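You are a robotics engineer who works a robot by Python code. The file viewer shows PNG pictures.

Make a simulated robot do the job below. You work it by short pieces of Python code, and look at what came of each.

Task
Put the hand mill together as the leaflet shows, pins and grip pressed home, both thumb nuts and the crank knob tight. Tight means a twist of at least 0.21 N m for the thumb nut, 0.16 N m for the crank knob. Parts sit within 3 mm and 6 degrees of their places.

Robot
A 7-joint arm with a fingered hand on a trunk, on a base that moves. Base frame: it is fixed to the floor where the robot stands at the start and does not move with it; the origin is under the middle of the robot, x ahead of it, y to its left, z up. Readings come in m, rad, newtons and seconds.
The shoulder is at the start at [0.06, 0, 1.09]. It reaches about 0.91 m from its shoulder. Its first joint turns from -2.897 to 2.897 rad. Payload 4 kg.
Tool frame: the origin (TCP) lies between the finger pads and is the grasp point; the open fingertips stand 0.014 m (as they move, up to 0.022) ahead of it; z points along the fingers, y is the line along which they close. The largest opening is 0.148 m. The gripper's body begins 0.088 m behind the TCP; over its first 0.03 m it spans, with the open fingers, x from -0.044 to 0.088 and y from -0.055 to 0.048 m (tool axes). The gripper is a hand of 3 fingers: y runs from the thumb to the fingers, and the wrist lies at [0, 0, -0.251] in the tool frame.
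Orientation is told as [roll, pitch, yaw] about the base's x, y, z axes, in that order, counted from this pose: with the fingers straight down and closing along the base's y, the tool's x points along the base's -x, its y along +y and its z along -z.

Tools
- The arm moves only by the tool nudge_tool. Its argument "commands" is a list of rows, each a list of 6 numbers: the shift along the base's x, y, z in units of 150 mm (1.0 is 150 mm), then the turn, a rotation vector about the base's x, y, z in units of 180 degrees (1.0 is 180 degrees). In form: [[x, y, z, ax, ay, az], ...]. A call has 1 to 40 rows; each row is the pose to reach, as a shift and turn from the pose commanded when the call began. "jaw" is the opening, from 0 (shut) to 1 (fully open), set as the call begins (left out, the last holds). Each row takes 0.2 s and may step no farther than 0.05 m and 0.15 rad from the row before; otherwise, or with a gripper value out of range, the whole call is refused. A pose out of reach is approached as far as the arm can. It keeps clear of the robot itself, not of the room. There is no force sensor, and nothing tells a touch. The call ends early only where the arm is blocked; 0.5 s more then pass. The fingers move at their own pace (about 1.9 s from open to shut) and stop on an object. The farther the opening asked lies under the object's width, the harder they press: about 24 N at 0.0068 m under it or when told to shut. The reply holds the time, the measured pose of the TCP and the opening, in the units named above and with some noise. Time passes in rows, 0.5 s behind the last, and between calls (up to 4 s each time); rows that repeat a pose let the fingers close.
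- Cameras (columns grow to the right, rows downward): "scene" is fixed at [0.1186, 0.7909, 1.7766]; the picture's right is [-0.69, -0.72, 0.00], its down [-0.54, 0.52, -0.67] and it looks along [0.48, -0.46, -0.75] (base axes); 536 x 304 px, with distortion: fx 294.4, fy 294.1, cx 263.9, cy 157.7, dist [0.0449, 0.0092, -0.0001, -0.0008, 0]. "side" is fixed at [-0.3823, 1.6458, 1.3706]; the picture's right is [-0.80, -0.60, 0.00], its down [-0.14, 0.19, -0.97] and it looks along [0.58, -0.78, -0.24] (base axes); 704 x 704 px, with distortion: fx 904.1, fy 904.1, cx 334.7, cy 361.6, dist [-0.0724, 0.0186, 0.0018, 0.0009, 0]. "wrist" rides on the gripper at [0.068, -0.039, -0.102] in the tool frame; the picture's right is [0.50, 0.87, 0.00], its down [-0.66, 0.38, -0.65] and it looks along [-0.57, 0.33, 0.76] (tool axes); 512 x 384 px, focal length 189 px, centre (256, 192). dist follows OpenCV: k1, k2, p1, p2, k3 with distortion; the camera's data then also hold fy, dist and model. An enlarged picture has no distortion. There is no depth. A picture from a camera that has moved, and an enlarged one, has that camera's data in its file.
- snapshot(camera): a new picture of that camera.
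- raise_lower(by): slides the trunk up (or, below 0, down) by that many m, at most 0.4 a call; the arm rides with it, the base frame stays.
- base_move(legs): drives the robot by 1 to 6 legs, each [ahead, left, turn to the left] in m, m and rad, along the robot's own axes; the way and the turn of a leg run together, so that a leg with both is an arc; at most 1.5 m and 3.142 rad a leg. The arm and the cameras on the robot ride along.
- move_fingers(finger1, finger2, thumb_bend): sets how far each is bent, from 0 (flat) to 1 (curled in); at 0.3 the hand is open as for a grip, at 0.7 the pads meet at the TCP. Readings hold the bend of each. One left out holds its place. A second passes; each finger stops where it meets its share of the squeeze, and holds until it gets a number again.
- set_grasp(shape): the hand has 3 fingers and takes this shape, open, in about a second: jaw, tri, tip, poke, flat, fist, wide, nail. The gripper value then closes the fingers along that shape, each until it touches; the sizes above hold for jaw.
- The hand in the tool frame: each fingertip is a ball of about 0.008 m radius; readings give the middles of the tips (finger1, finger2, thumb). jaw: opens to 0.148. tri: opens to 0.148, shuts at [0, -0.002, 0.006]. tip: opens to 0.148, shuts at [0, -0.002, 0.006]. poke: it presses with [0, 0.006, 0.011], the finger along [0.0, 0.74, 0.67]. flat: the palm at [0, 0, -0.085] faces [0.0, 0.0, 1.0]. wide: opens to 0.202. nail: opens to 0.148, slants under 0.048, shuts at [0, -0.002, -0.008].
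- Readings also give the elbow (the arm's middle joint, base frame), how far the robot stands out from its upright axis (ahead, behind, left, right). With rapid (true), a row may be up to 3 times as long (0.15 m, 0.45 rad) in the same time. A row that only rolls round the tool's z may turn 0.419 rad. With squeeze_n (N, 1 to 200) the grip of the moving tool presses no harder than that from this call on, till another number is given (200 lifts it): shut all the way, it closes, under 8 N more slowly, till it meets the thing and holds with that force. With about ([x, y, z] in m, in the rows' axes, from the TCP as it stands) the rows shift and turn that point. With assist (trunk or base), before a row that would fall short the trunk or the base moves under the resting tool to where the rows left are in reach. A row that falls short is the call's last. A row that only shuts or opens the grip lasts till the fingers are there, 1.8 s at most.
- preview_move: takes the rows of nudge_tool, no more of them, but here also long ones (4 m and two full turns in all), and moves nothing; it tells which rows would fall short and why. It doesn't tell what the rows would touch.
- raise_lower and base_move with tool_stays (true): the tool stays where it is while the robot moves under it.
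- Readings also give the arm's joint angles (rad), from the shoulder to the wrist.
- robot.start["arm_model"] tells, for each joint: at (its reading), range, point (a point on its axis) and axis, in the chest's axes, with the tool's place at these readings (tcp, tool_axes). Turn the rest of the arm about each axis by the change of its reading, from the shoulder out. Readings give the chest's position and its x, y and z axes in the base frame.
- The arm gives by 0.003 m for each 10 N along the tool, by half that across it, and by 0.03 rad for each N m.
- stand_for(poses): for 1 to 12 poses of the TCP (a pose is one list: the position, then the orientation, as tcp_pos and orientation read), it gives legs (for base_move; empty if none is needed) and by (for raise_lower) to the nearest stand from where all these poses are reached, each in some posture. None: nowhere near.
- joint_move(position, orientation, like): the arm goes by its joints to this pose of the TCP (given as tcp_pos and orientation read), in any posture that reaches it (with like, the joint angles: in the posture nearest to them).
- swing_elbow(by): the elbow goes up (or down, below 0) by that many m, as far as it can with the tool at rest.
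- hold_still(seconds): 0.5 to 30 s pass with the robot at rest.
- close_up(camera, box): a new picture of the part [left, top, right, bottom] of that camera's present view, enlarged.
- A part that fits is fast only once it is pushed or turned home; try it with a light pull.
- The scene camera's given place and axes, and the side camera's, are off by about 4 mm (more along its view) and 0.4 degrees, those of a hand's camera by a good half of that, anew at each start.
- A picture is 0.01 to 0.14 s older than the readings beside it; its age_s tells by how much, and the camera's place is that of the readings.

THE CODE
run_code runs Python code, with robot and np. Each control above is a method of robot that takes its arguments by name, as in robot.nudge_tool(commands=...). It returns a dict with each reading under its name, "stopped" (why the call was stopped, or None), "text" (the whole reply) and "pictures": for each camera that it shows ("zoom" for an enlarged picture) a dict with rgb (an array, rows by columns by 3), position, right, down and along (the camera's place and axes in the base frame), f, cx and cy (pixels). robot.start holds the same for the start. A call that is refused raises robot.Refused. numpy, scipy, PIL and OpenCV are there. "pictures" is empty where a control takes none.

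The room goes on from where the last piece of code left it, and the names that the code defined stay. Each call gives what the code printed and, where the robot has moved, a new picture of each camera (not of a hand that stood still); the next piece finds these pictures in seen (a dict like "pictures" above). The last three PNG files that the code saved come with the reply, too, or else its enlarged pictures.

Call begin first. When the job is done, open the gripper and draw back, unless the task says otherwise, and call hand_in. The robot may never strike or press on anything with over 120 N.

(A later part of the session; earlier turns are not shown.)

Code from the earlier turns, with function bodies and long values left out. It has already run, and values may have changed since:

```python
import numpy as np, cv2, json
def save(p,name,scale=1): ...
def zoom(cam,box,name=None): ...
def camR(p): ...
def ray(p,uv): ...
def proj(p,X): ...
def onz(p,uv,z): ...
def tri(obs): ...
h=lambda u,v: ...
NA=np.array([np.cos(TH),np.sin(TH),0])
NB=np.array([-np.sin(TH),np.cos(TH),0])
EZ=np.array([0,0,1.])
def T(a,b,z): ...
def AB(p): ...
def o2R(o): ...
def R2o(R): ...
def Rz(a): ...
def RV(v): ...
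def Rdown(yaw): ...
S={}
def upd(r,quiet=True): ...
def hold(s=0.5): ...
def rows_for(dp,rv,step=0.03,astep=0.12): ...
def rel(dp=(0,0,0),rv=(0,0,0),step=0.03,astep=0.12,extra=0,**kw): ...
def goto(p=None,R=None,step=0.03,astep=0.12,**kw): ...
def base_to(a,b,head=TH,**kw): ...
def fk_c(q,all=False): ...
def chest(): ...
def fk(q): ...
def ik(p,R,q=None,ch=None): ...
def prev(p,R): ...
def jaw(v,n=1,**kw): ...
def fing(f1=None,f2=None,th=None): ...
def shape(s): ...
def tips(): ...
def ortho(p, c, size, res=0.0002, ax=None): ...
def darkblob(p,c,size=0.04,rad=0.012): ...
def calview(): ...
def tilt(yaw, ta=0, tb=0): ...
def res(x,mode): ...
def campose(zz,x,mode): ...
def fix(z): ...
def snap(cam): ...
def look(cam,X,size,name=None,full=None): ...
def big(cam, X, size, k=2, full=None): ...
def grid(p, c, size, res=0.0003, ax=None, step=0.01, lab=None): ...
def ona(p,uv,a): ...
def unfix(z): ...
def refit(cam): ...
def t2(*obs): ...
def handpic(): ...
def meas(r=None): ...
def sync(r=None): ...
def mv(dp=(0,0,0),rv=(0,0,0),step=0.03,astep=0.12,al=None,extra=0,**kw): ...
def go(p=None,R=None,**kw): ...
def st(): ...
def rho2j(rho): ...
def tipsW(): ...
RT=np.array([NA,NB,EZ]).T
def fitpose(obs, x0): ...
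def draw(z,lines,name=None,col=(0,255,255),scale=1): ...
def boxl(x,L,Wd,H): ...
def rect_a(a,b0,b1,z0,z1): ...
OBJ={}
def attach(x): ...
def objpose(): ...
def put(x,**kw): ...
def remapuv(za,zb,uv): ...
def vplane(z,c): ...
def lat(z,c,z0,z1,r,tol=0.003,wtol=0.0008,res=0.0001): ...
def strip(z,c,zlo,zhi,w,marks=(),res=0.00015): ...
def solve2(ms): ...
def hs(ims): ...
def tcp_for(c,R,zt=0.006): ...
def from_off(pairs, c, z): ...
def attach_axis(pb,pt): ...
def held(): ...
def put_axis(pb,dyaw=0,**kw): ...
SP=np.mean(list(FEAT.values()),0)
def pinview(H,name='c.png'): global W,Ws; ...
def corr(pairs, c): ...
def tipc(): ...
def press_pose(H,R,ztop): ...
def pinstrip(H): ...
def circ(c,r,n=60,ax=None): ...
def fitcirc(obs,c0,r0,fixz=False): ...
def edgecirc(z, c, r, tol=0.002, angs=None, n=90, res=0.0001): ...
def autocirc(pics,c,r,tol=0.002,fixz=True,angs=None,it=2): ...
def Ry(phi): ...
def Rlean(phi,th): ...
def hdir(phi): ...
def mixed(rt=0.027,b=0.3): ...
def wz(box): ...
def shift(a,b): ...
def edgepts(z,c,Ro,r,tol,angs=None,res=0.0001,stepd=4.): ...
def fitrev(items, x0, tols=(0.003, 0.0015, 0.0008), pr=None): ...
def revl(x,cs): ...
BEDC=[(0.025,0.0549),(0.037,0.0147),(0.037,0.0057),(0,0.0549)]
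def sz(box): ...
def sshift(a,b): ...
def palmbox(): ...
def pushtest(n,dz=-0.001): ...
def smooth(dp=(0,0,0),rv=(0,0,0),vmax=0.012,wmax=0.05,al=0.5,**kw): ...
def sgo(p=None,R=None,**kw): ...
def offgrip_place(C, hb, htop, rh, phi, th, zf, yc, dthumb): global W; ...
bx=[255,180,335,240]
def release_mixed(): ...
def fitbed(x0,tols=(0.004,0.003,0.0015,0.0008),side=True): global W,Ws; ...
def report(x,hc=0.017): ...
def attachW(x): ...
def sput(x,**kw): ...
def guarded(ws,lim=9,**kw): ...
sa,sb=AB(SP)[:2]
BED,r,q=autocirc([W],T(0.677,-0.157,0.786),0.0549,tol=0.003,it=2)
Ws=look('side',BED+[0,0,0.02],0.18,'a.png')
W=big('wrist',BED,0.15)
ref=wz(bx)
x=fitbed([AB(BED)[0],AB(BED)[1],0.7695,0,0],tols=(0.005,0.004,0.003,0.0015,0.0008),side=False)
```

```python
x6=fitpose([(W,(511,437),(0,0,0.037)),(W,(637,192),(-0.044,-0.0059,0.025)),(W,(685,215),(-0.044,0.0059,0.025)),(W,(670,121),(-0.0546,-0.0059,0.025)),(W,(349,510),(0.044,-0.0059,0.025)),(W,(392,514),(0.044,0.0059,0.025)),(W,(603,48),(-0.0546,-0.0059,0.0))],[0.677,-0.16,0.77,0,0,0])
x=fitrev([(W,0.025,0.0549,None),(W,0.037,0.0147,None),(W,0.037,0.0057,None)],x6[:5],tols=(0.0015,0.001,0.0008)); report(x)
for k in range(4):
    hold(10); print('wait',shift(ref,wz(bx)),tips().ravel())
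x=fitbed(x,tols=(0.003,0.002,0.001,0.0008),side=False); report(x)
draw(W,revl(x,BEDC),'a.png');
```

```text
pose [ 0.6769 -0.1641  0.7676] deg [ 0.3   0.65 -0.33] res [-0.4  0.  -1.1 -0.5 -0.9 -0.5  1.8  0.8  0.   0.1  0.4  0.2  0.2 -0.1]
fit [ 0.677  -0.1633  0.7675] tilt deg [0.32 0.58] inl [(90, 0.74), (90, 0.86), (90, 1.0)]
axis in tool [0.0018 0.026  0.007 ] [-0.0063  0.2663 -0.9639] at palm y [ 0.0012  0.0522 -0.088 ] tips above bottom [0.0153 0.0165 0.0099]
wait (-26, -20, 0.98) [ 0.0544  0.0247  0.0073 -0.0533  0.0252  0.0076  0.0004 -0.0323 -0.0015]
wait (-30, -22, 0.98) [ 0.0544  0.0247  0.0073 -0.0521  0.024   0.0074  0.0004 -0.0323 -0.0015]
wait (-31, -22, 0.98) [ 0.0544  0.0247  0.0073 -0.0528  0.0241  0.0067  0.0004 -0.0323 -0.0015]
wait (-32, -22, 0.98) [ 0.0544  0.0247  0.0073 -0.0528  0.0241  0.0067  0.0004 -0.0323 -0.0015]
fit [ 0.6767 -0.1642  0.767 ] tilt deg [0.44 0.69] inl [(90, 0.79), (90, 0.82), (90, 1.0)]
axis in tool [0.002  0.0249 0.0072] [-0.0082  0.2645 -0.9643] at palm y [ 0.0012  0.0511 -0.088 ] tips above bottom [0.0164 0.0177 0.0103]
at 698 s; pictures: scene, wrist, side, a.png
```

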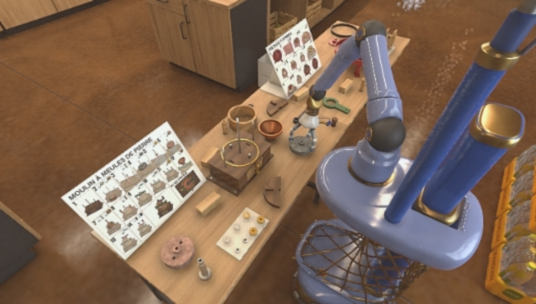

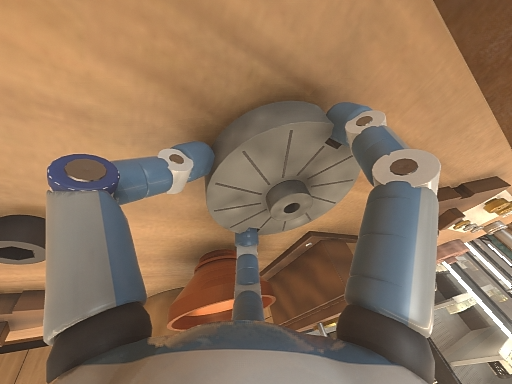

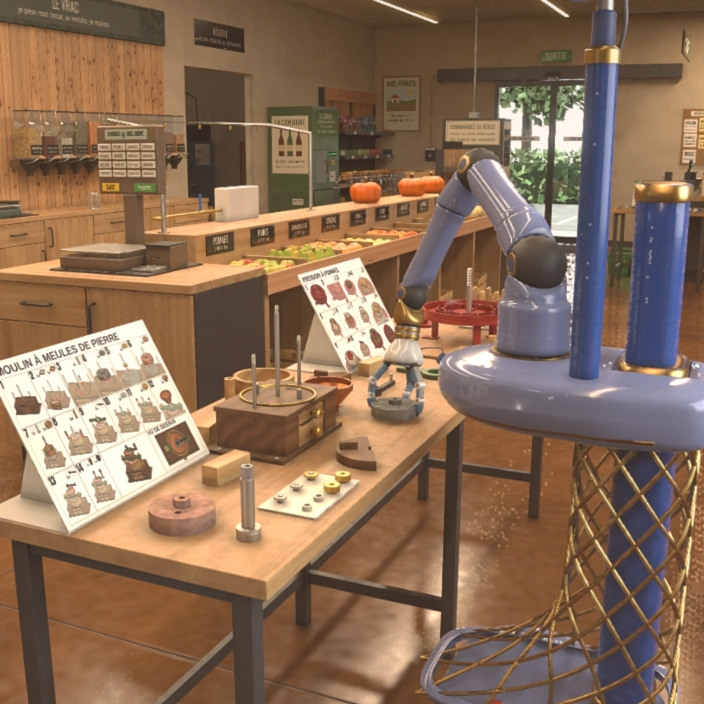

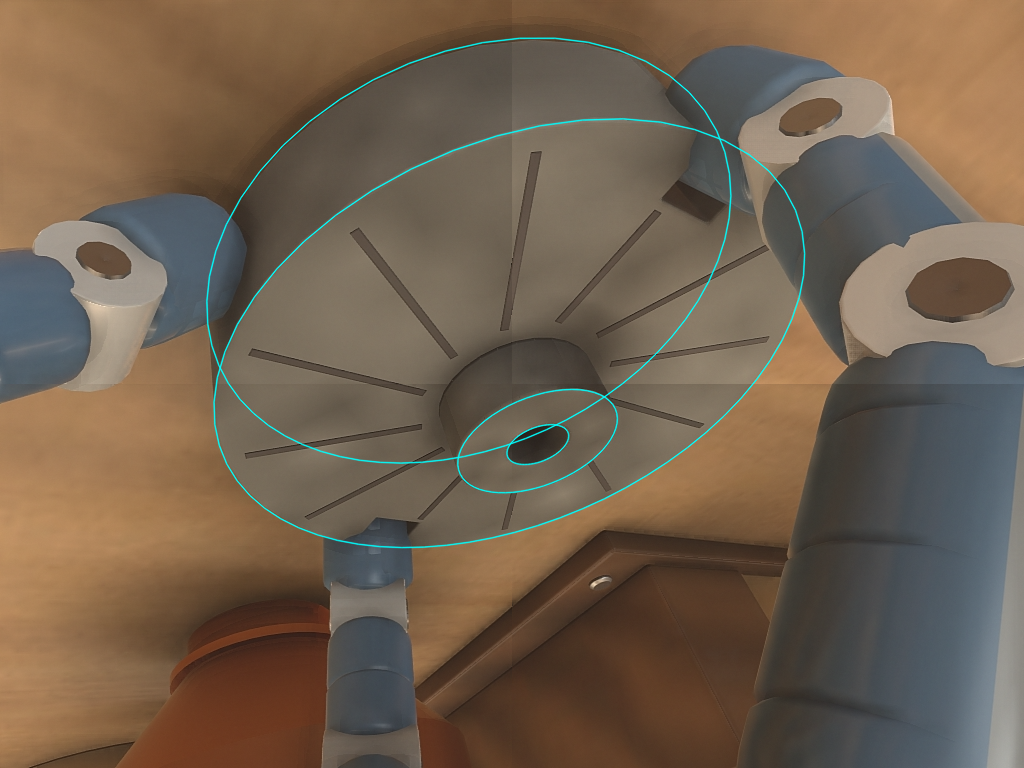

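```python
attachW(np.r_[x,np.radians(-0.3)]); ref=wz(bx); sync()
y35=np.radians(-35)
ok=guarded([[0.677,-0.164,0.785,0,0,0],[0.677,-0.164,0.80,0,0,0],[0.677,-0.164,0.80,0,0,y35],[0.68,-0.15,0.85,0,0,y35],[0.70,-0.11,0.93,0,0,y35],[0.73,-0.03,1.02,0,0,y35],[0.76,0.02,1.06,0,0,y35],[sa,sb,1.06,0,0,y35]],lim=14,vmax=0.012)
st()
```

```text
[ 0.677 -0.164  0.785] shift (0, 0, 1.0) err [-1.4 -0.7  1.3] [ 0.0544  0.0247  0.0073 -0.0528  0.0241  0.0067  0.0004 -0.0323 -0.0015]
[ 0.677 -0.164  0.8  ] shift (-1, 0, 1.0) err [ 0.1  0.3 -1.9] [ 0.0544  0.0247  0.0073 -0.0528  0.0241  0.0067  0.0004 -0.0323 -0.0015]
[ 0.677 -0.164  0.8  ] shift (-4, -1, 0.98) err [0.8 1.4 0.7] [ 0.0544  0.0247  0.0073 -0.0524  0.0236  0.0075  0.0008 -0.0339 -0.0018]
[ 0.68 -0.15  0.85] shift (-5, -1, 0.98) err [-0.8  0.5  0.7] [ 0.0544  0.0247  0.0073 -0.0519  0.0235  0.0066  0.0008 -0.0339 -0.0018]
[ 0.7  -0.11  0.93] shift (-7, -4, 0.98) err [-0.2 -1.2 -0.4] [ 0.0552  0.024   0.0079 -0.0509  0.0225  0.0073  0.0001 -0.0343 -0.003 ]
[ 0.73 -0.03  1.02] shift (-9, -4, 0.98) err [ 0.8 -0.9 -0.4] [ 0.0552  0.024   0.0079 -0.0509  0.0225  0.0073  0.0001 -0.0343 -0.003 ]
[0.76 0.02 1.06] shift (-12, -5, 0.98) err [-2.4  1.1 -0.2] [ 0.0552  0.024   0.0079 -0.0508  0.0221  0.0078  0.0001 -0.0343 -0.003 ]
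[0.8416 0.0908 1.06  ] shift (-12, -6, 0.98) err [ 1.9 -0.5 -0.4] [ 0.0552  0.024   0.0079 -0.0508  0.0221  0.0078  0.0004 -0.0337 -0.0023]
t 717.7 ab [0.8298 0.0681 1.0769] err [ 1.9 -0.5 -0.4] [-0.  1. -0.] yaw -0.63 w 0.0884 q [0.4, 0.407, 0.583, 1.735, -0.044, 0.867, -0.773]
at 718 s; pictures: scene, wrist, side, 1564_zoom.png, 1567_zoom.png, 1570_zoom.png
```

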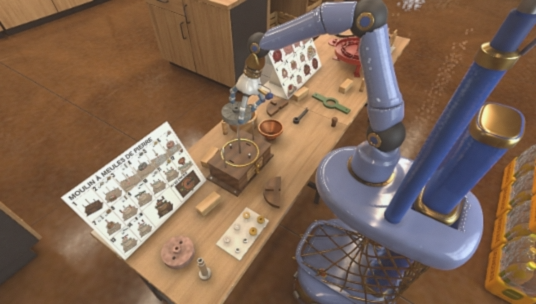

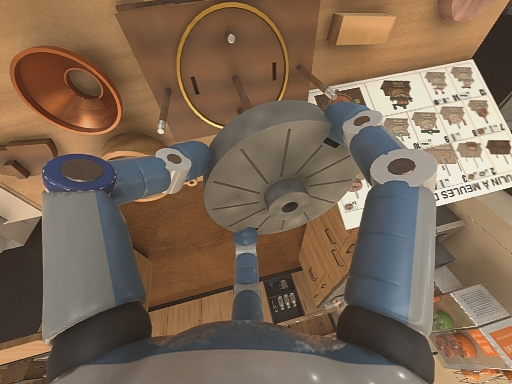

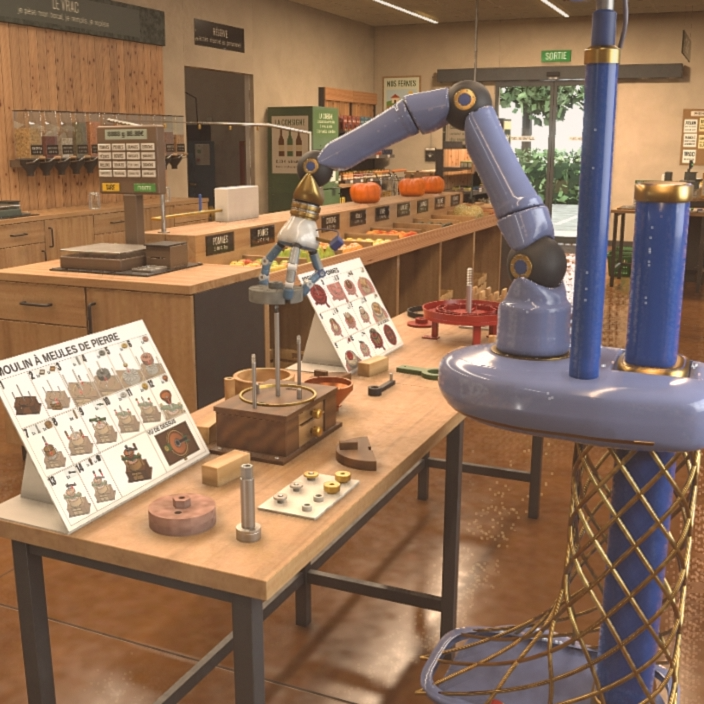

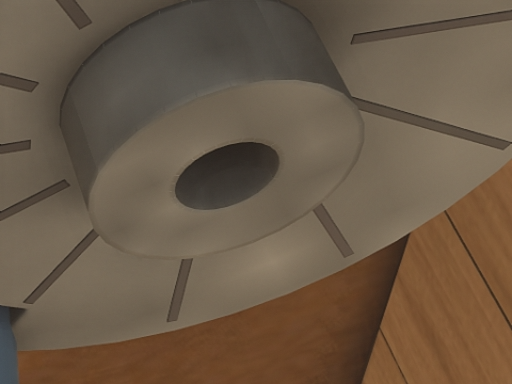

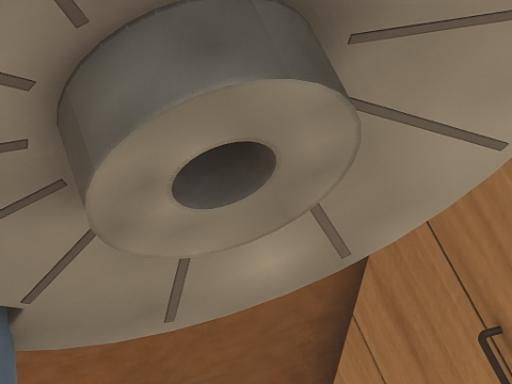

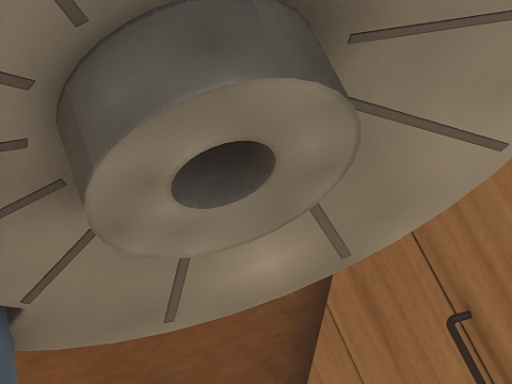

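```python
def over_spindle(x0,fitf,cs,zs=(1.0,1.02),hz=0.02,name='a.png'):
    global W,Ws,W2
    x=fitf(x0,tols=(0.003,0.002,0.001,0.0008),side=False); report(x)
    W2=look('wrist',SP+[0,0,0.03],0.12)
    mw=lat(W2,SP,0.872,0.90,0.005,tol=0.004); ew=mw['e']; 
    Ws=look('side',np.r_[SP[:2],1.06],0.13); ms=lat(Ws,SP,zs[0],zs[1],0.005); 
    zb_=x[2]; m1=lat(Ws,SP,zb_+0.004,zb_+0.009,cs[0][1],tol=0.004); m2=lat(Ws,SP,zb_+cs[1][0]-0.007,zb_+cs[1][0]-0.002,cs[1][1],tol=0.004)
    cW=RT@x[:3]
    print('wrist: spindle',round(mw['off']*1e3,2),'r',round(mw['r']*1e3,2),'stone',round((cW-SP)@ew*1e3,2),'| side: spindle',round(ms['off']*1e3,2),'r',round(ms['r']*1e3,2),'rim',round(m1['off']*1e3,2),round(m1['r']*1e3,2),'boss',round(m2['off']*1e3,2),round(m2['r']*1e3,2),'fit says',round((cW-SP)@ms['e']*1e3,2))
    save(strip(Ws,SP,zb_-0.045,zb_+0.05,0.125,[ms,m1,m2],res=0.00018),name)
    return x,mw,ms,m1,m2
x,mw,ms,m1,m2=over_spindle(objpose()[:5],fitbed,BEDC)
```

```text
fit [0.8433 0.0893 1.0588] tilt deg [ 0.29 -0.28] inl [(90, 0.84), (90, 0.73), (90, 1.0)]
axis in tool [0.0017 0.0238 0.0077] [-0.0062  0.2568 -0.9664] at palm y [ 0.0011  0.0492 -0.088 ] tips above bottom [0.0165 0.0168 0.0119]
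wrist: spindle 0.71 r 4.75 stone 1.88 | side: spindle -0.46 r 4.98 rim -1.73 55.12 boss -1.57 15.01 fit says -0.78
at 718 s; pictures: a.png
```

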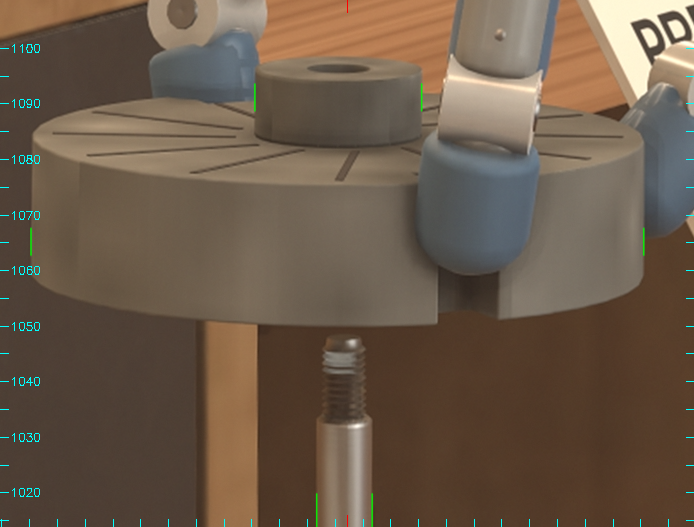

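```python
smooth(corr([(W2,0.00117),(Ws,-0.0013)],SP)+[0,0,-0.006],vmax=0.003,al=0); st()
x[2]-=0.006; x,mw,ms,m1,m2=over_spindle(x,fitbed,BEDC); ref=wz(bx)
dW=(RT@x[:3]-SP)@mw['e']-mw['off']; dS=m1['off']-ms['off']; print(dW,dS)
if max(abs(dW),abs(dS))<0.0015:
    smooth(corr([(W2,dW*0.7),(Ws,dS*0.7)],SP)+[0,0,-0.003],vmax=0.003,al=0)
    for k in range(6):
        smooth((0,0,-0.005),vmax=0.002,al=0); s_=shift(ref,wz(bx)); print(round(S['mp'][2],4),S['err'].round(1),s_)
        if S['err'][2]>2.2 or max(abs(s_[0]),abs(s_[1]))>14: break
look('side',np.r_[SP[:2],1.05],0.16,'b.png');
```

```text
t 718.7 ab [0.8262 0.0689 1.0712] err [-0.8 -0.1  0.1] [-1.  0. -0.] yaw -0.63 w 0.0879 q [0.4, 0.407, 0.581, 1.754, -0.045, 0.848, -0.771]
fit [0.8397 0.0902 1.0531] tilt deg [ 0.36 -0.36] inl [(90, 0.84), (90, 0.74), (90, 1.0)]
axis in tool [0.0017 0.0238 0.0077] [-0.0066  0.2551 -0.9669] at palm y [ 0.0011  0.049  -0.088 ] tips above bottom [0.0165 0.0168 0.012 ]
wrist: spindle 0.6 r 4.88 stone 0.04 | side: spindle -0.46 r 4.99 rim 0.01 55.2 boss 0.2 15.01 fit says 1.99
-0.0005557824087822523 0.00047160148846998136
1.0648 [0.  0.1 1.6] (0, 0, 1.0)
1.058 [-0.8  0.2 -0.2] (0, 0, 1.0)
1.0539 [-0.3 -0.6  0.8] (-1, 0, 1.0)
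1.049 [ 1.1 -0.8  0.8] (-3, 0, 0.99)
1.044 [0.8 0.6 0.8] (-2, -1, 0.99)
1.0382 [0.7 0.4 0.1] (-2, -1, 0.99)
at 726 s; pictures: scene, wrist, side, a.png, b.png
```

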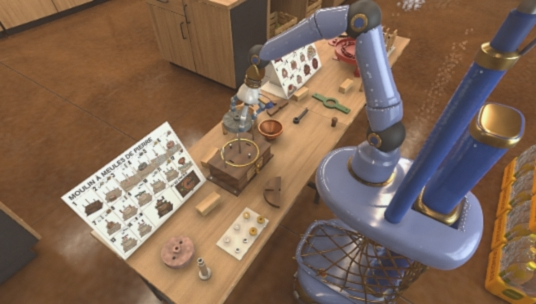

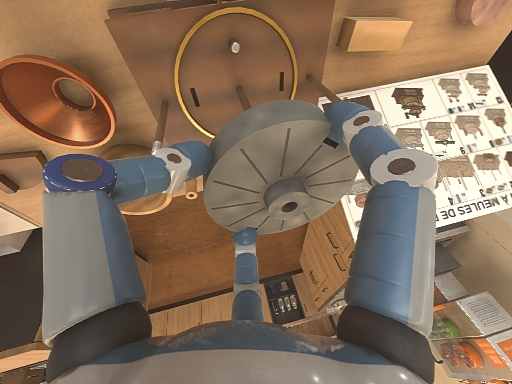

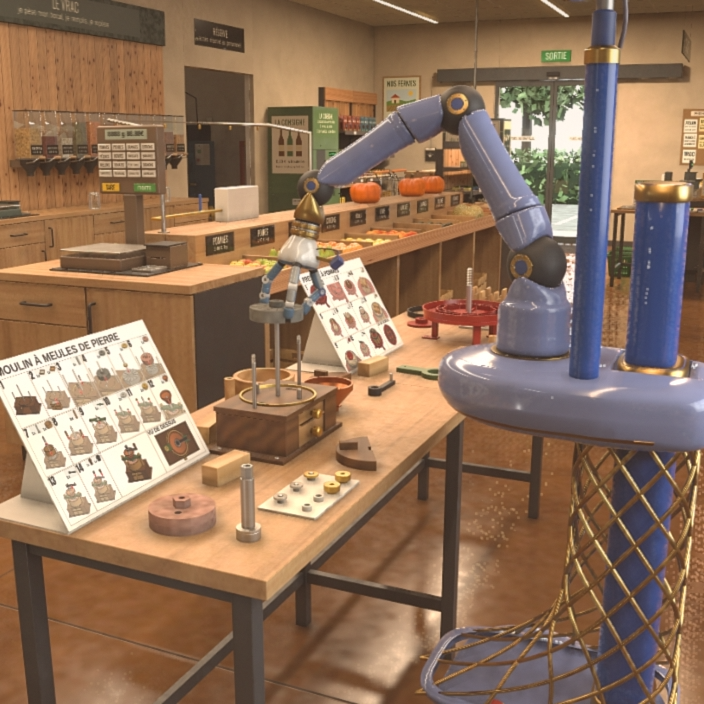

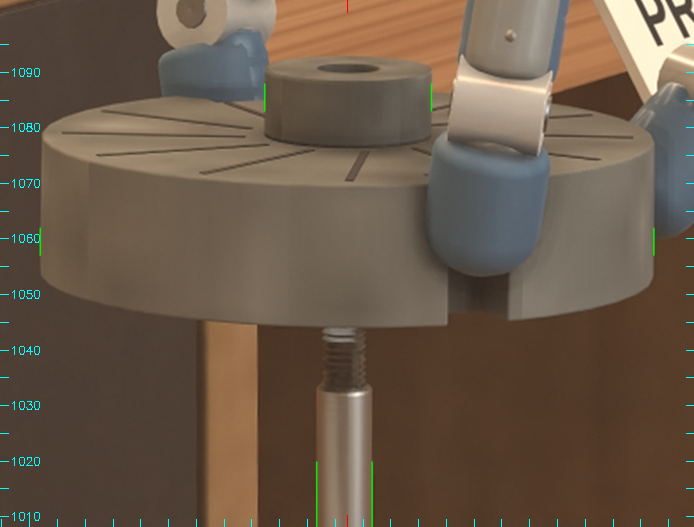

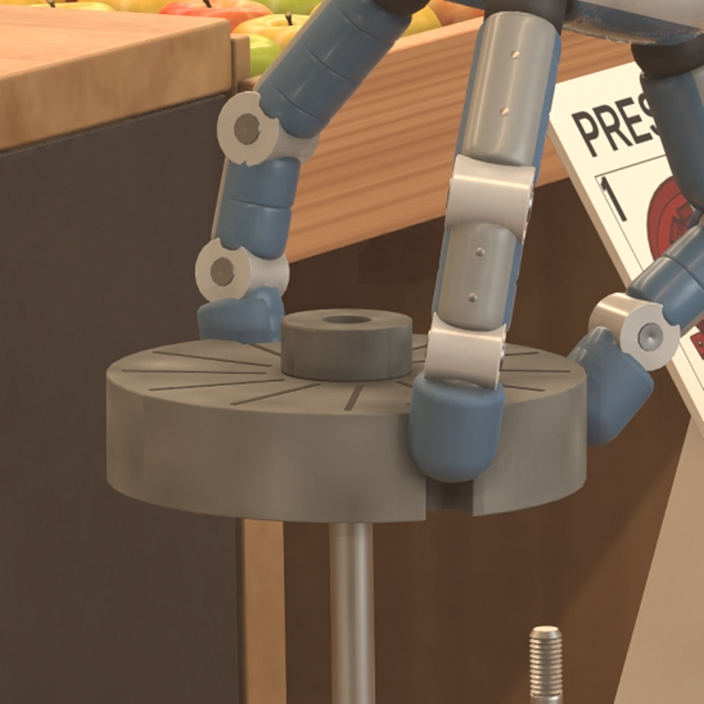

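```python
import inspect
print(st())
print(S.keys() if isinstance(S,dict) else dir(S))
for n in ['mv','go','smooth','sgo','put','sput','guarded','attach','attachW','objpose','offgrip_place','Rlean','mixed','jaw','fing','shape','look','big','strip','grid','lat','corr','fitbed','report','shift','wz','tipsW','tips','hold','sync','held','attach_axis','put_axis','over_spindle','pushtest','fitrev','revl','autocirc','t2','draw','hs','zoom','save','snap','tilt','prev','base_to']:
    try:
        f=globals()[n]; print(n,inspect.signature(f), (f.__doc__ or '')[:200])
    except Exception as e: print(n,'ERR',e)
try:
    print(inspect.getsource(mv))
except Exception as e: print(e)
print(OBJ)
```

```text
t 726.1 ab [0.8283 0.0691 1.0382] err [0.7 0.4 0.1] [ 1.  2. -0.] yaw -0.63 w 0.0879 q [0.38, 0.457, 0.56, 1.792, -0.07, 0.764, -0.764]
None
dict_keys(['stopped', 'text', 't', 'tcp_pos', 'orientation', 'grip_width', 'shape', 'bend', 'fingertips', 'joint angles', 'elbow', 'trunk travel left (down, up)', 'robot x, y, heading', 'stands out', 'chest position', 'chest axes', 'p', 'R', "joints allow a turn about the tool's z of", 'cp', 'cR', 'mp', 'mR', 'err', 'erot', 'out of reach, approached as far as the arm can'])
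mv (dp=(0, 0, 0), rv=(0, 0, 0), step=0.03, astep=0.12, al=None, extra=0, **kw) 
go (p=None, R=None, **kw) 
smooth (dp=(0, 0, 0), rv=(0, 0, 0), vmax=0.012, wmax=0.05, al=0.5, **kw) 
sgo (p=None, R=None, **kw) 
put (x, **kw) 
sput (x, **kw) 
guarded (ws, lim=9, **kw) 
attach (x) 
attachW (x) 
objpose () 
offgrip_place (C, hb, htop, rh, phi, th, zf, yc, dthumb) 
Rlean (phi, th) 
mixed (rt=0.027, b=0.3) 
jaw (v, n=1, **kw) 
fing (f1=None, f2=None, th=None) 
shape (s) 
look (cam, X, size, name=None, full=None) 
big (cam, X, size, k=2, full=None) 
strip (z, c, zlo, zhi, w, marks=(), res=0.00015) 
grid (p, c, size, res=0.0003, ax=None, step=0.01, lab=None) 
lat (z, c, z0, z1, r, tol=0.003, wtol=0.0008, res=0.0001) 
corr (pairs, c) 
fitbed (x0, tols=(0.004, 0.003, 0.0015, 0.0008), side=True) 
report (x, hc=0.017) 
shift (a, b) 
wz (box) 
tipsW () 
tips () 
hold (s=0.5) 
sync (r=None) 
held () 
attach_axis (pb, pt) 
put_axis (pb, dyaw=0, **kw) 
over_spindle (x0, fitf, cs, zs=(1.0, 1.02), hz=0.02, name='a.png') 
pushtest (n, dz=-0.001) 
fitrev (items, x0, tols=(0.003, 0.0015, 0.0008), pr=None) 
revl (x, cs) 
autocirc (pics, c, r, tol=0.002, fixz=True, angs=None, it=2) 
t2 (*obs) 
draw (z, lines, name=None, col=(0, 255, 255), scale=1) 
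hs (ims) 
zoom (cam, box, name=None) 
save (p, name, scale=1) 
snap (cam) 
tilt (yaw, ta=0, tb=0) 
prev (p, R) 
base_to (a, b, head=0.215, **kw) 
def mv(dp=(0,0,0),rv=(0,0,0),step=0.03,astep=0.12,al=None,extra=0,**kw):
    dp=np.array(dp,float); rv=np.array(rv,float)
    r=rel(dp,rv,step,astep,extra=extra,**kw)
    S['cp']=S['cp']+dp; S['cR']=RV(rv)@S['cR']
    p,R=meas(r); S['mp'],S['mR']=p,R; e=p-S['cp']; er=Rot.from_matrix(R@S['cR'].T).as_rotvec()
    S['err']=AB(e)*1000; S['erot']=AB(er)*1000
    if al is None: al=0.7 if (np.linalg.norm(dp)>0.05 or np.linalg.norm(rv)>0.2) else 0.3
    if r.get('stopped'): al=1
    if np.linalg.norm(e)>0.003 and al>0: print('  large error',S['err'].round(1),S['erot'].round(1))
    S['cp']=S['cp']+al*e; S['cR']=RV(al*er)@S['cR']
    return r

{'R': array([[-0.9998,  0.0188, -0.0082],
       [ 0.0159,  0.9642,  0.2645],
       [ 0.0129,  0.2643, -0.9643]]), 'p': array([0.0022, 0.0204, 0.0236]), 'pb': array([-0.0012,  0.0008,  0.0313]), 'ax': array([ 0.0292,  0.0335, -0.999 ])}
at 726 s; pictures: none, as the robot has not moved
```

```python
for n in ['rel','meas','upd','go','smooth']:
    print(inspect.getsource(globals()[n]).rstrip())
print(objpose(), tips())
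zs=look('side',SP+[0,0,0.13],0.42,'a.png')
zw=snap('wrist'); save(zw,'b.png',1.5)
zc=look('scene',SP+[0,0,0.08],0.5,'c.png')
```

```text
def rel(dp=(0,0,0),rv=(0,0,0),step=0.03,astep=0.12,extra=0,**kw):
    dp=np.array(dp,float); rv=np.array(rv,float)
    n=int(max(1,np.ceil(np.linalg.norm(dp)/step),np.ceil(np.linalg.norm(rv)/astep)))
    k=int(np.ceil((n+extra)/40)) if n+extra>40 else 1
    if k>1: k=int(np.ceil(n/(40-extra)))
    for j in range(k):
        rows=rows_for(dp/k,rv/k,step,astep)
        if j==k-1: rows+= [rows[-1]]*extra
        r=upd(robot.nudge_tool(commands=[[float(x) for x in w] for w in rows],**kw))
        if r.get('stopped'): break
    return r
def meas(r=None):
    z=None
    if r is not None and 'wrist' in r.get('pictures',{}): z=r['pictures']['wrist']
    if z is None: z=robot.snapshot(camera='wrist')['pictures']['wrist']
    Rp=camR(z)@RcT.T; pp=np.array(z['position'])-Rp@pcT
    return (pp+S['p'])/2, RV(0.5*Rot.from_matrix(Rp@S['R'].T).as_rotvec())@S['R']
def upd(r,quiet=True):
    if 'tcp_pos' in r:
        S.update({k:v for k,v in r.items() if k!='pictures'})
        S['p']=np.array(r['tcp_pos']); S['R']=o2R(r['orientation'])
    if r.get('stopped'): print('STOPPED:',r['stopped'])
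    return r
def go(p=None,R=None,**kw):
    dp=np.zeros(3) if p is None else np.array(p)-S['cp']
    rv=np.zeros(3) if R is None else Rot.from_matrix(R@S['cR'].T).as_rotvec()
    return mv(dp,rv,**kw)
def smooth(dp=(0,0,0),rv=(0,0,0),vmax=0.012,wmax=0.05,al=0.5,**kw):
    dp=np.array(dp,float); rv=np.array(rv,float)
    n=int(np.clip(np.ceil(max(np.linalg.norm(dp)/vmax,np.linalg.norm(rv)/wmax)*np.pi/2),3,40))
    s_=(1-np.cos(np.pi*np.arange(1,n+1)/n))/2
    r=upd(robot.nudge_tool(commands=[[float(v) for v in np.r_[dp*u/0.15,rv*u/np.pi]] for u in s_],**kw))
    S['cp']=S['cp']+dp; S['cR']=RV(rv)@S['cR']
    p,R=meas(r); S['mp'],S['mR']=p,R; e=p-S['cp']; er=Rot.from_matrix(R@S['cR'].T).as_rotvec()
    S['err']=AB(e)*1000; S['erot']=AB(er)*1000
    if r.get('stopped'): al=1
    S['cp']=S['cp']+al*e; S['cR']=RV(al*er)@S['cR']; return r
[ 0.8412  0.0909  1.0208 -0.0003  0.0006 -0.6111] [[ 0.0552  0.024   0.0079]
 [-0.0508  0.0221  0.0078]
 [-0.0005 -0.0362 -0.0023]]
at 726 s; pictures: a.png, b.png, c.png
```

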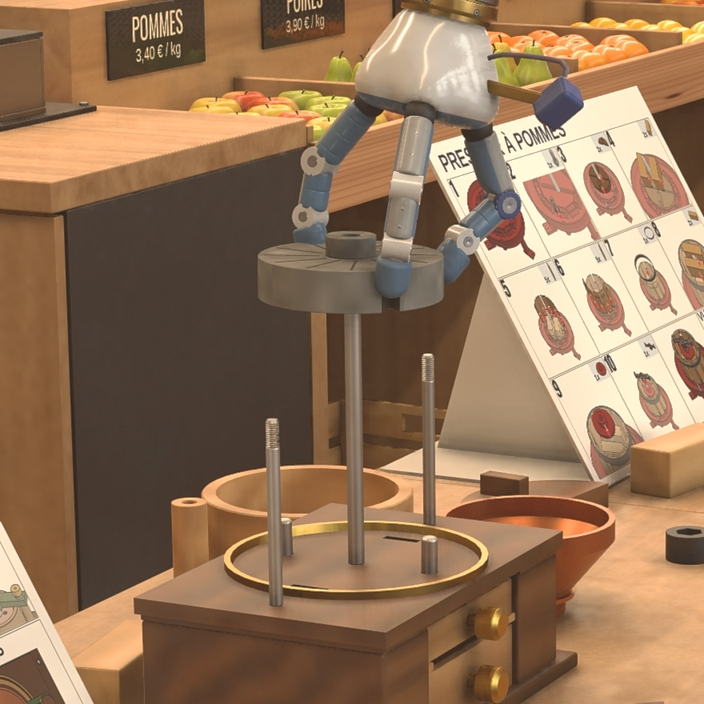

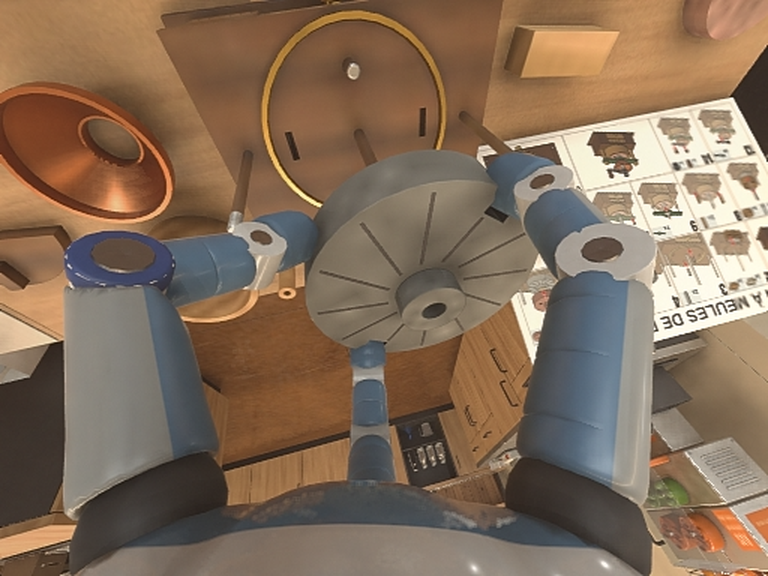

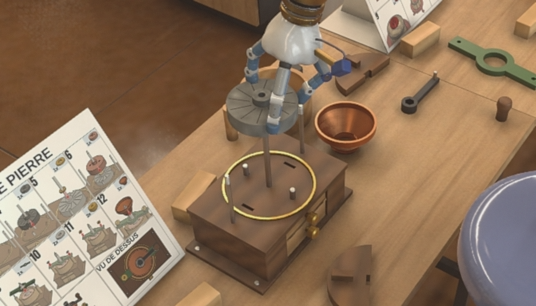

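```python
x=objpose(); print(x)
ok=guarded([np.r_[x[:2],z,x[3:]] for z in (1.008,0.995,0.98)],vmax=0.004)
xf=fitbed(objpose()); report(xf)
save(draw(W,revl(xf,BEDC)),'a.png'); save(draw(Ws,revl(xf,BEDC)),'b.png')
```

```text
[ 0.8412  0.0909  1.0208 -0.0003  0.0006 -0.6111]
[0.8412 0.0909 1.008 ] shift (-173, 9, 0.45) err [ 0.  -0.1  1. ] [ 0.0552  0.024   0.0079 -0.0508  0.0221  0.0078 -0.0005 -0.0362 -0.0023]
HALT
fit [0.8412 0.0898 1.008 ] tilt deg [ 0.73 -0.47] inl [(90, 0.87), (90, 0.8), (90, 0.72), (28, 0.75), (20, 1.0), (90, 0.86)]
axis in tool [0.0014 0.0236 0.008 ] [-0.0062  0.2494 -0.9684] at palm y [ 0.0008  0.0483 -0.088 ] tips above bottom [0.0168 0.0171 0.012 ]
at 727 s; pictures: scene, wrist, side, a.png, b.png
```

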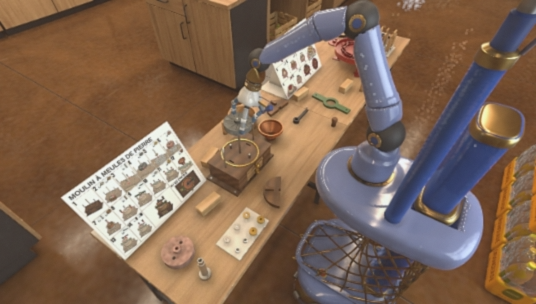

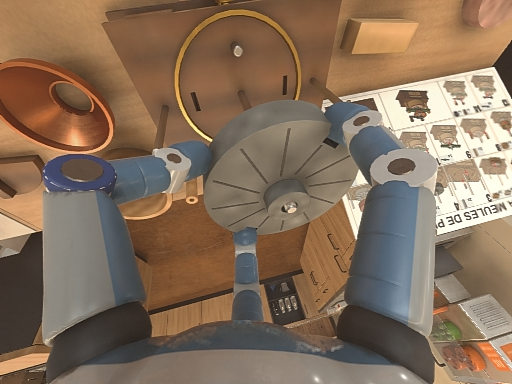

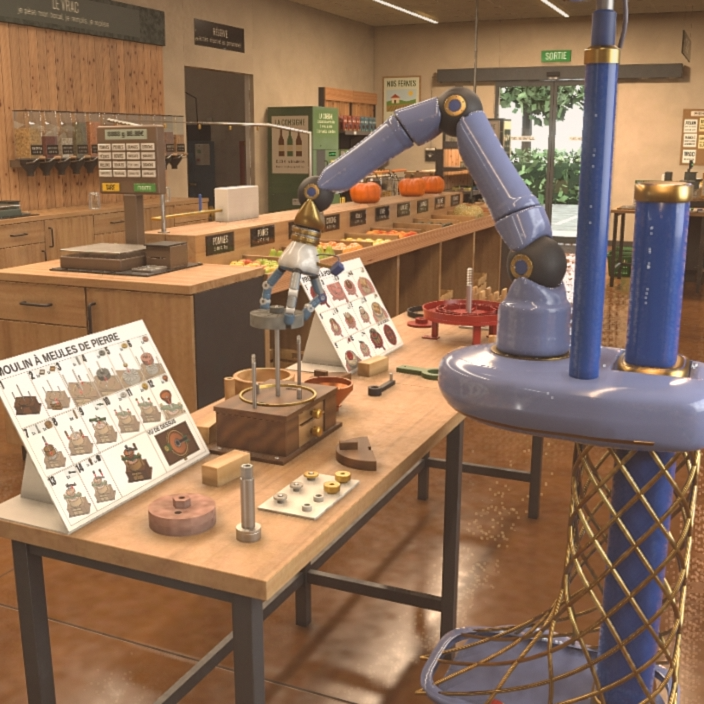

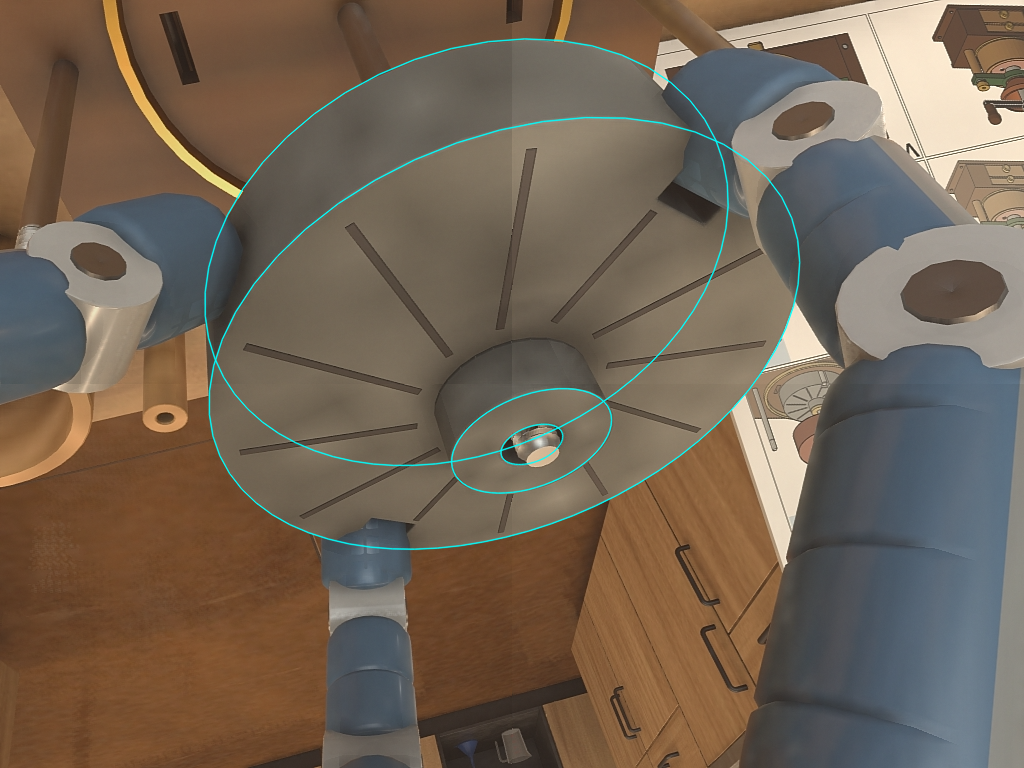

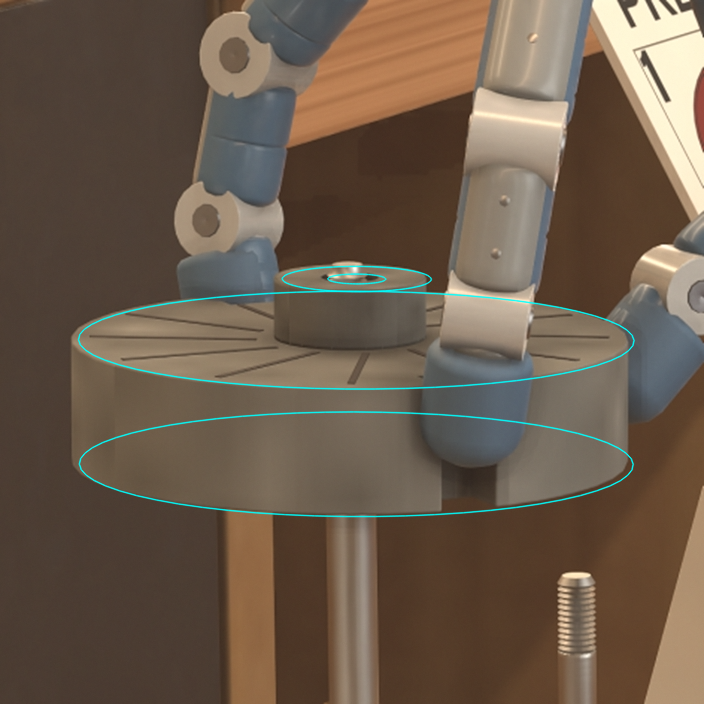

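```python
bx=[196,125,316,215]; ref=wz(bx); save(ref,'c.png')
x=objpose(); print(x)
ok=guarded([np.r_[x[:2],z,x[3:]] for z in (0.995,0.98)],vmax=0.004)
xf=fitbed(objpose()); report(xf)
Ws=look('side',np.r_[SP[:2],1.06],0.2,'a.png')
```

```text
[ 0.8412  0.0909  1.0085  0.0001  0.0018 -0.6111]
[0.8412 0.0909 0.995 ] shift (-1, 0, 0.98) err [ 0.   0.9 -0.4] [ 0.0552  0.024   0.0079 -0.0508  0.0221  0.0078 -0.0005 -0.0362 -0.0023]
[0.8412 0.0909 0.98  ] shift (0, 0, 0.97) err [0.1 0.  0.6] [ 0.0552  0.024   0.0079 -0.0508  0.0221  0.0078 -0.0005 -0.0362 -0.0023]
fit [0.8414 0.0899 0.9797] tilt deg [ 0.73 -0.59] inl [(90, 0.82), (90, 0.62), (90, 0.59), (28, 0.82), (20, 1.0), (90, 0.91)]
axis in tool [0.0014 0.0237 0.0079] [-0.0074  0.2496 -0.9683] at palm y [ 0.0006  0.0484 -0.088 ] tips above bottom [0.0166 0.0171 0.0119]
at 730 s; pictures: scene, wrist, side, c.png, a.png
```

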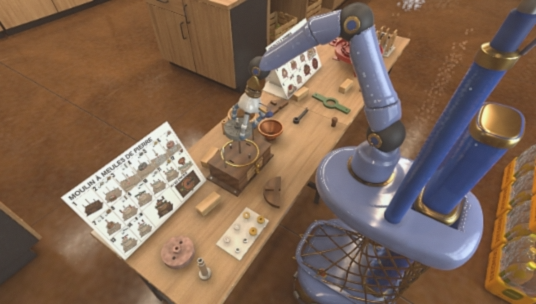

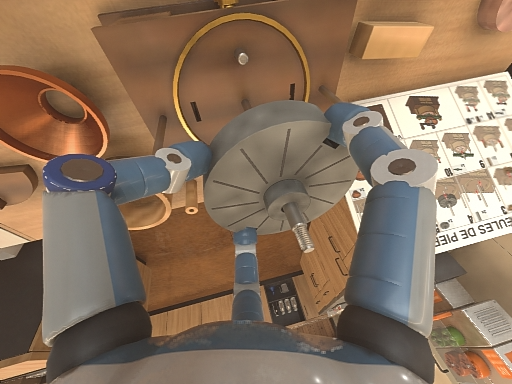

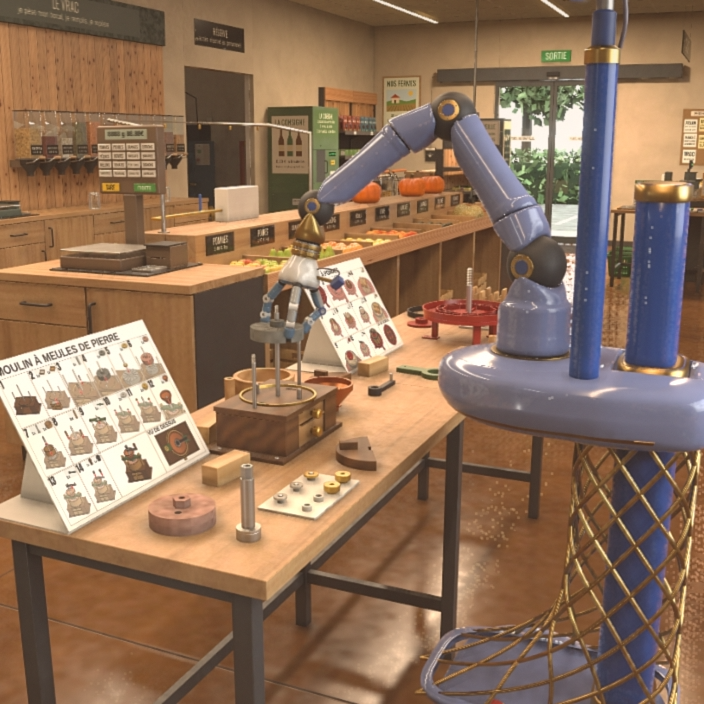

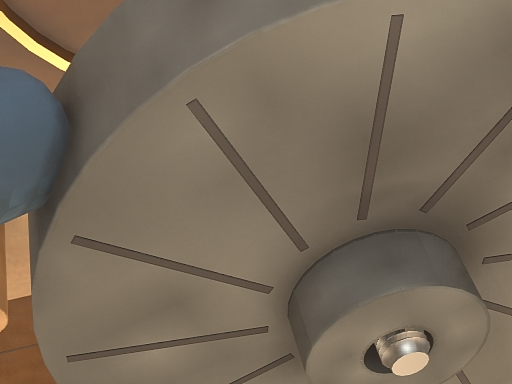

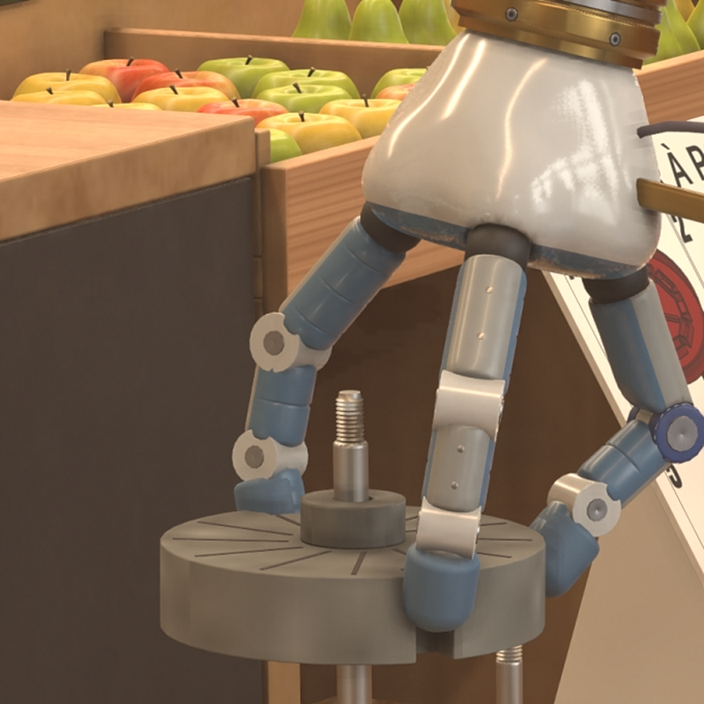

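```python
def spin_in_tool(z=1.048):
    # spindle top region in tool frame: y of the spindle axis at palm level
    global W2
    W2=snap('wrist'); p=W2['mR'].T@(np.r_[SP[:2],z]-W2['mp']); u=W2['mR'].T@EZ
    return (p+u*(-0.088-p[2])/u[2]).round(4), np.degrees(np.arcsin(u[1])).round(2)
def leanby(dth,q):
    Q=S['cp']+S['cR']@q; rv=-np.radians(dth)*S['cR'][:,0]; R=RV(rv)@S['cR']
    return smooth(Q-R@q-S['cp'],rv,vmax=0.002,wmax=0.006,al=0)
print(spin_in_tool())
q=np.array([0.0014,0.0237,0.0079])
for i in range(4):
    leanby(1,q); print(i,spin_in_tool(),S['err'].round(1),S['erot'].round(0),tips().ravel(),shift(ref,wz(bx)))
xf=fitbed(xf); report(xf)
Ws=look('side',np.r_[SP[:2],1.06],0.2,'a.png')
```

```text
(array([ 0.0009,  0.0512, -0.088 ]), np.float64(15.39))
0 (array([-0.0005,  0.0517, -0.088 ]), np.float64(16.15)) [-0.2  1.3 -0.8] [-5. -2.  3.] [ 0.0538  0.0234  0.008  -0.0508  0.0221  0.0078  0.0001 -0.0346 -0.0016] (1, 1, 0.97)
1 (array([ 0.0003,  0.0537, -0.088 ]), np.float64(16.93)) [-0.4  0.6  0.1] [-5.  5.  2.] [ 0.0538  0.0234  0.008  -0.0508  0.0221  0.0078  0.0001 -0.0346 -0.0016] (0, 1, 0.97)
2 (array([ 0.0002,  0.0552, -0.088 ]), np.float64(17.71)) [-0.7  0.9 -0.4] [-7.  9. -1.] [ 0.0538  0.0234  0.008  -0.0508  0.0221  0.0078  0.0001 -0.0346 -0.0016] (2, 3, 0.97)
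3 (array([ 0.0006,  0.0555, -0.088 ]), np.float64(18.07)) [0.1 0.7 0.4] [-18.  13.   2.] [ 0.0547  0.0247  0.0078 -0.0508  0.0221  0.0078  0.0003 -0.0335 -0.0026] (4, 5, 0.96)
fit [0.8425 0.0913 0.9791] tilt deg [ 1.84 -1.56] inl [(90, 0.66), (90, 0.66), (90, 0.67), (28, 0.86), (20, 1.0), (90, 0.97)]
axis in tool [0.001  0.0243 0.0082] [-0.0038  0.27   -0.9629] at palm y [ 0.0006  0.0513 -0.088 ] tips above bottom [0.0173 0.017  0.0118]
at 735 s; pictures: scene, wrist, side, a.png
```

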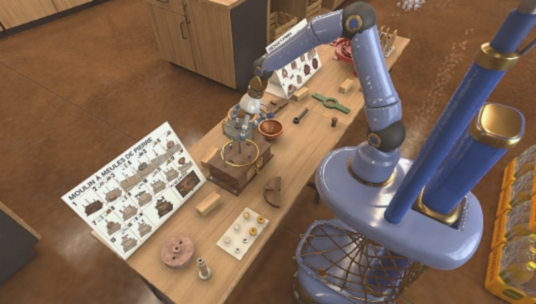

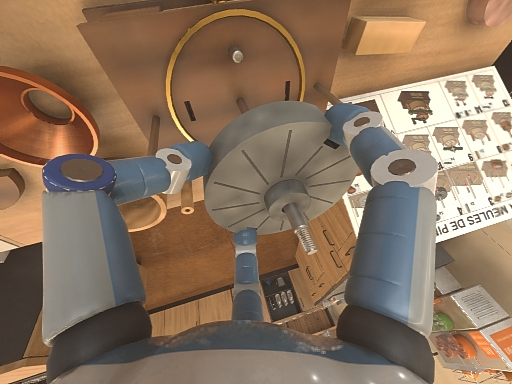

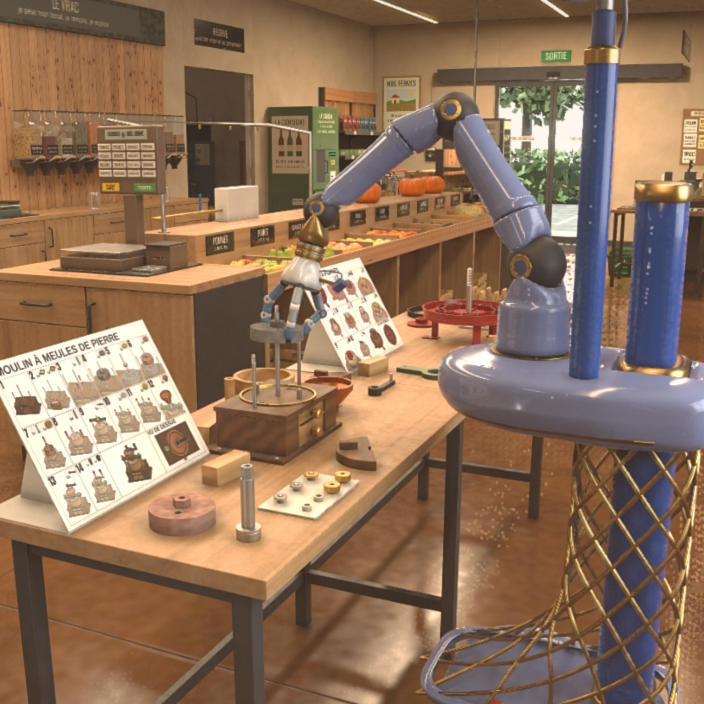

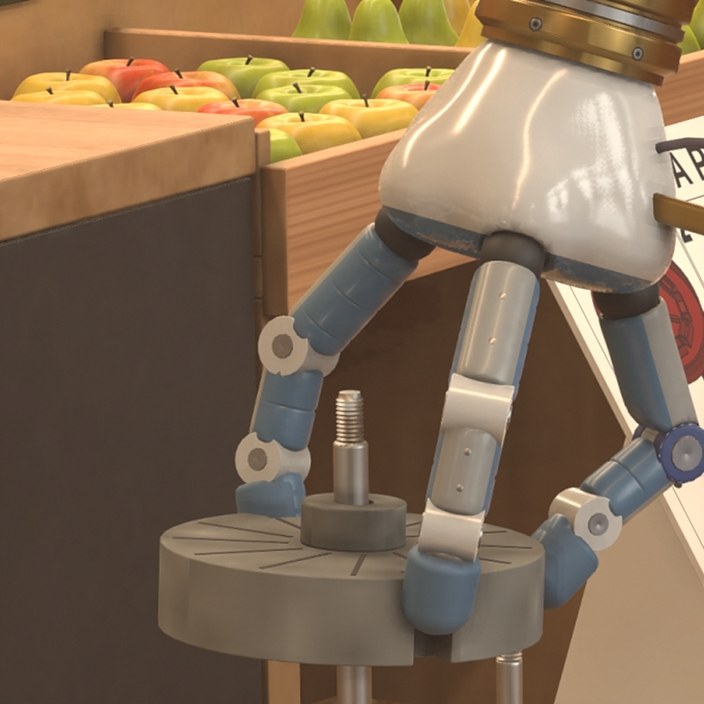

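```python
leanby(-1.3,q); print(spin_in_tool(),S['err'].round(1),S['erot'].round(0),tips().ravel(),shift(ref,wz(bx)))
ref=wz(bx)
def down(dz,n,vmax=0.003,lim=8):
    for i in range(n):
        r=smooth((0,0,dz),vmax=vmax,al=0); s_=shift(ref,wz(bx)); print('z',S['mp'][2].round(4),'shift',s_,'err',S['err'].round(1),S['erot'].round(0),spin_in_tool())
        if max(abs(s_[0]),abs(s_[1]))>lim or s_[2]<0.7 or r['stopped']: print('HALT'); return False
    return True
down(-0.01,4)
xf[2]-=0.04; xf=fitbed(xf); report(xf)
Ws=look('side',np.r_[SP[:2],1.0],0.2,'a.png')
```

```text
(array([-0.0003,  0.055 , -0.088 ]), np.float64(17.73)) [-0.5  1.  -0.4] [-5.  2.  5.] [ 0.0547  0.0247  0.0078 -0.0508  0.0221  0.0078  0.0003 -0.0335 -0.0026] (3, 4, 0.96)
z 0.9919 shift (3, 3, 0.97) err [-1.   0.3  5.4] [-2. -3.  5.] (array([-0.0005,  0.0565, -0.088 ]), np.float64(18.04))
z 0.9825 shift (3, 3, 0.97) err [0.3 0.5 6. ] [-1. -4.  4.] (array([ 0.0005,  0.0557, -0.088 ]), np.float64(18.14))
z 0.9723 shift (4, 3, 0.98) err [0.6 0.2 5.7] [-2. -5.  4.] (array([ 0.0007,  0.0557, -0.088 ]), np.float64(18.12))
z 0.9608 shift (3, 2, 0.96) err [-0.2  0.   4.3] [-4.  3.  1.] (array([ 0.0007,  0.0557, -0.088 ]), np.float64(17.77))
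fit [0.8407 0.0912 0.9386] tilt deg [ 2.94 -2.75] inl [(90, 0.58), (90, 0.51), (90, 0.46), (28, 0.79), (20, 1.0), (90, 0.96)]
axis in tool [0.0027 0.022  0.0126] [ 0.0008  0.2381 -0.9712] at palm y [ 0.0027  0.0466 -0.088 ] tips above bottom [0.0221 0.0232 0.0185]
at 742 s; pictures: scene, wrist, side, a.png
```

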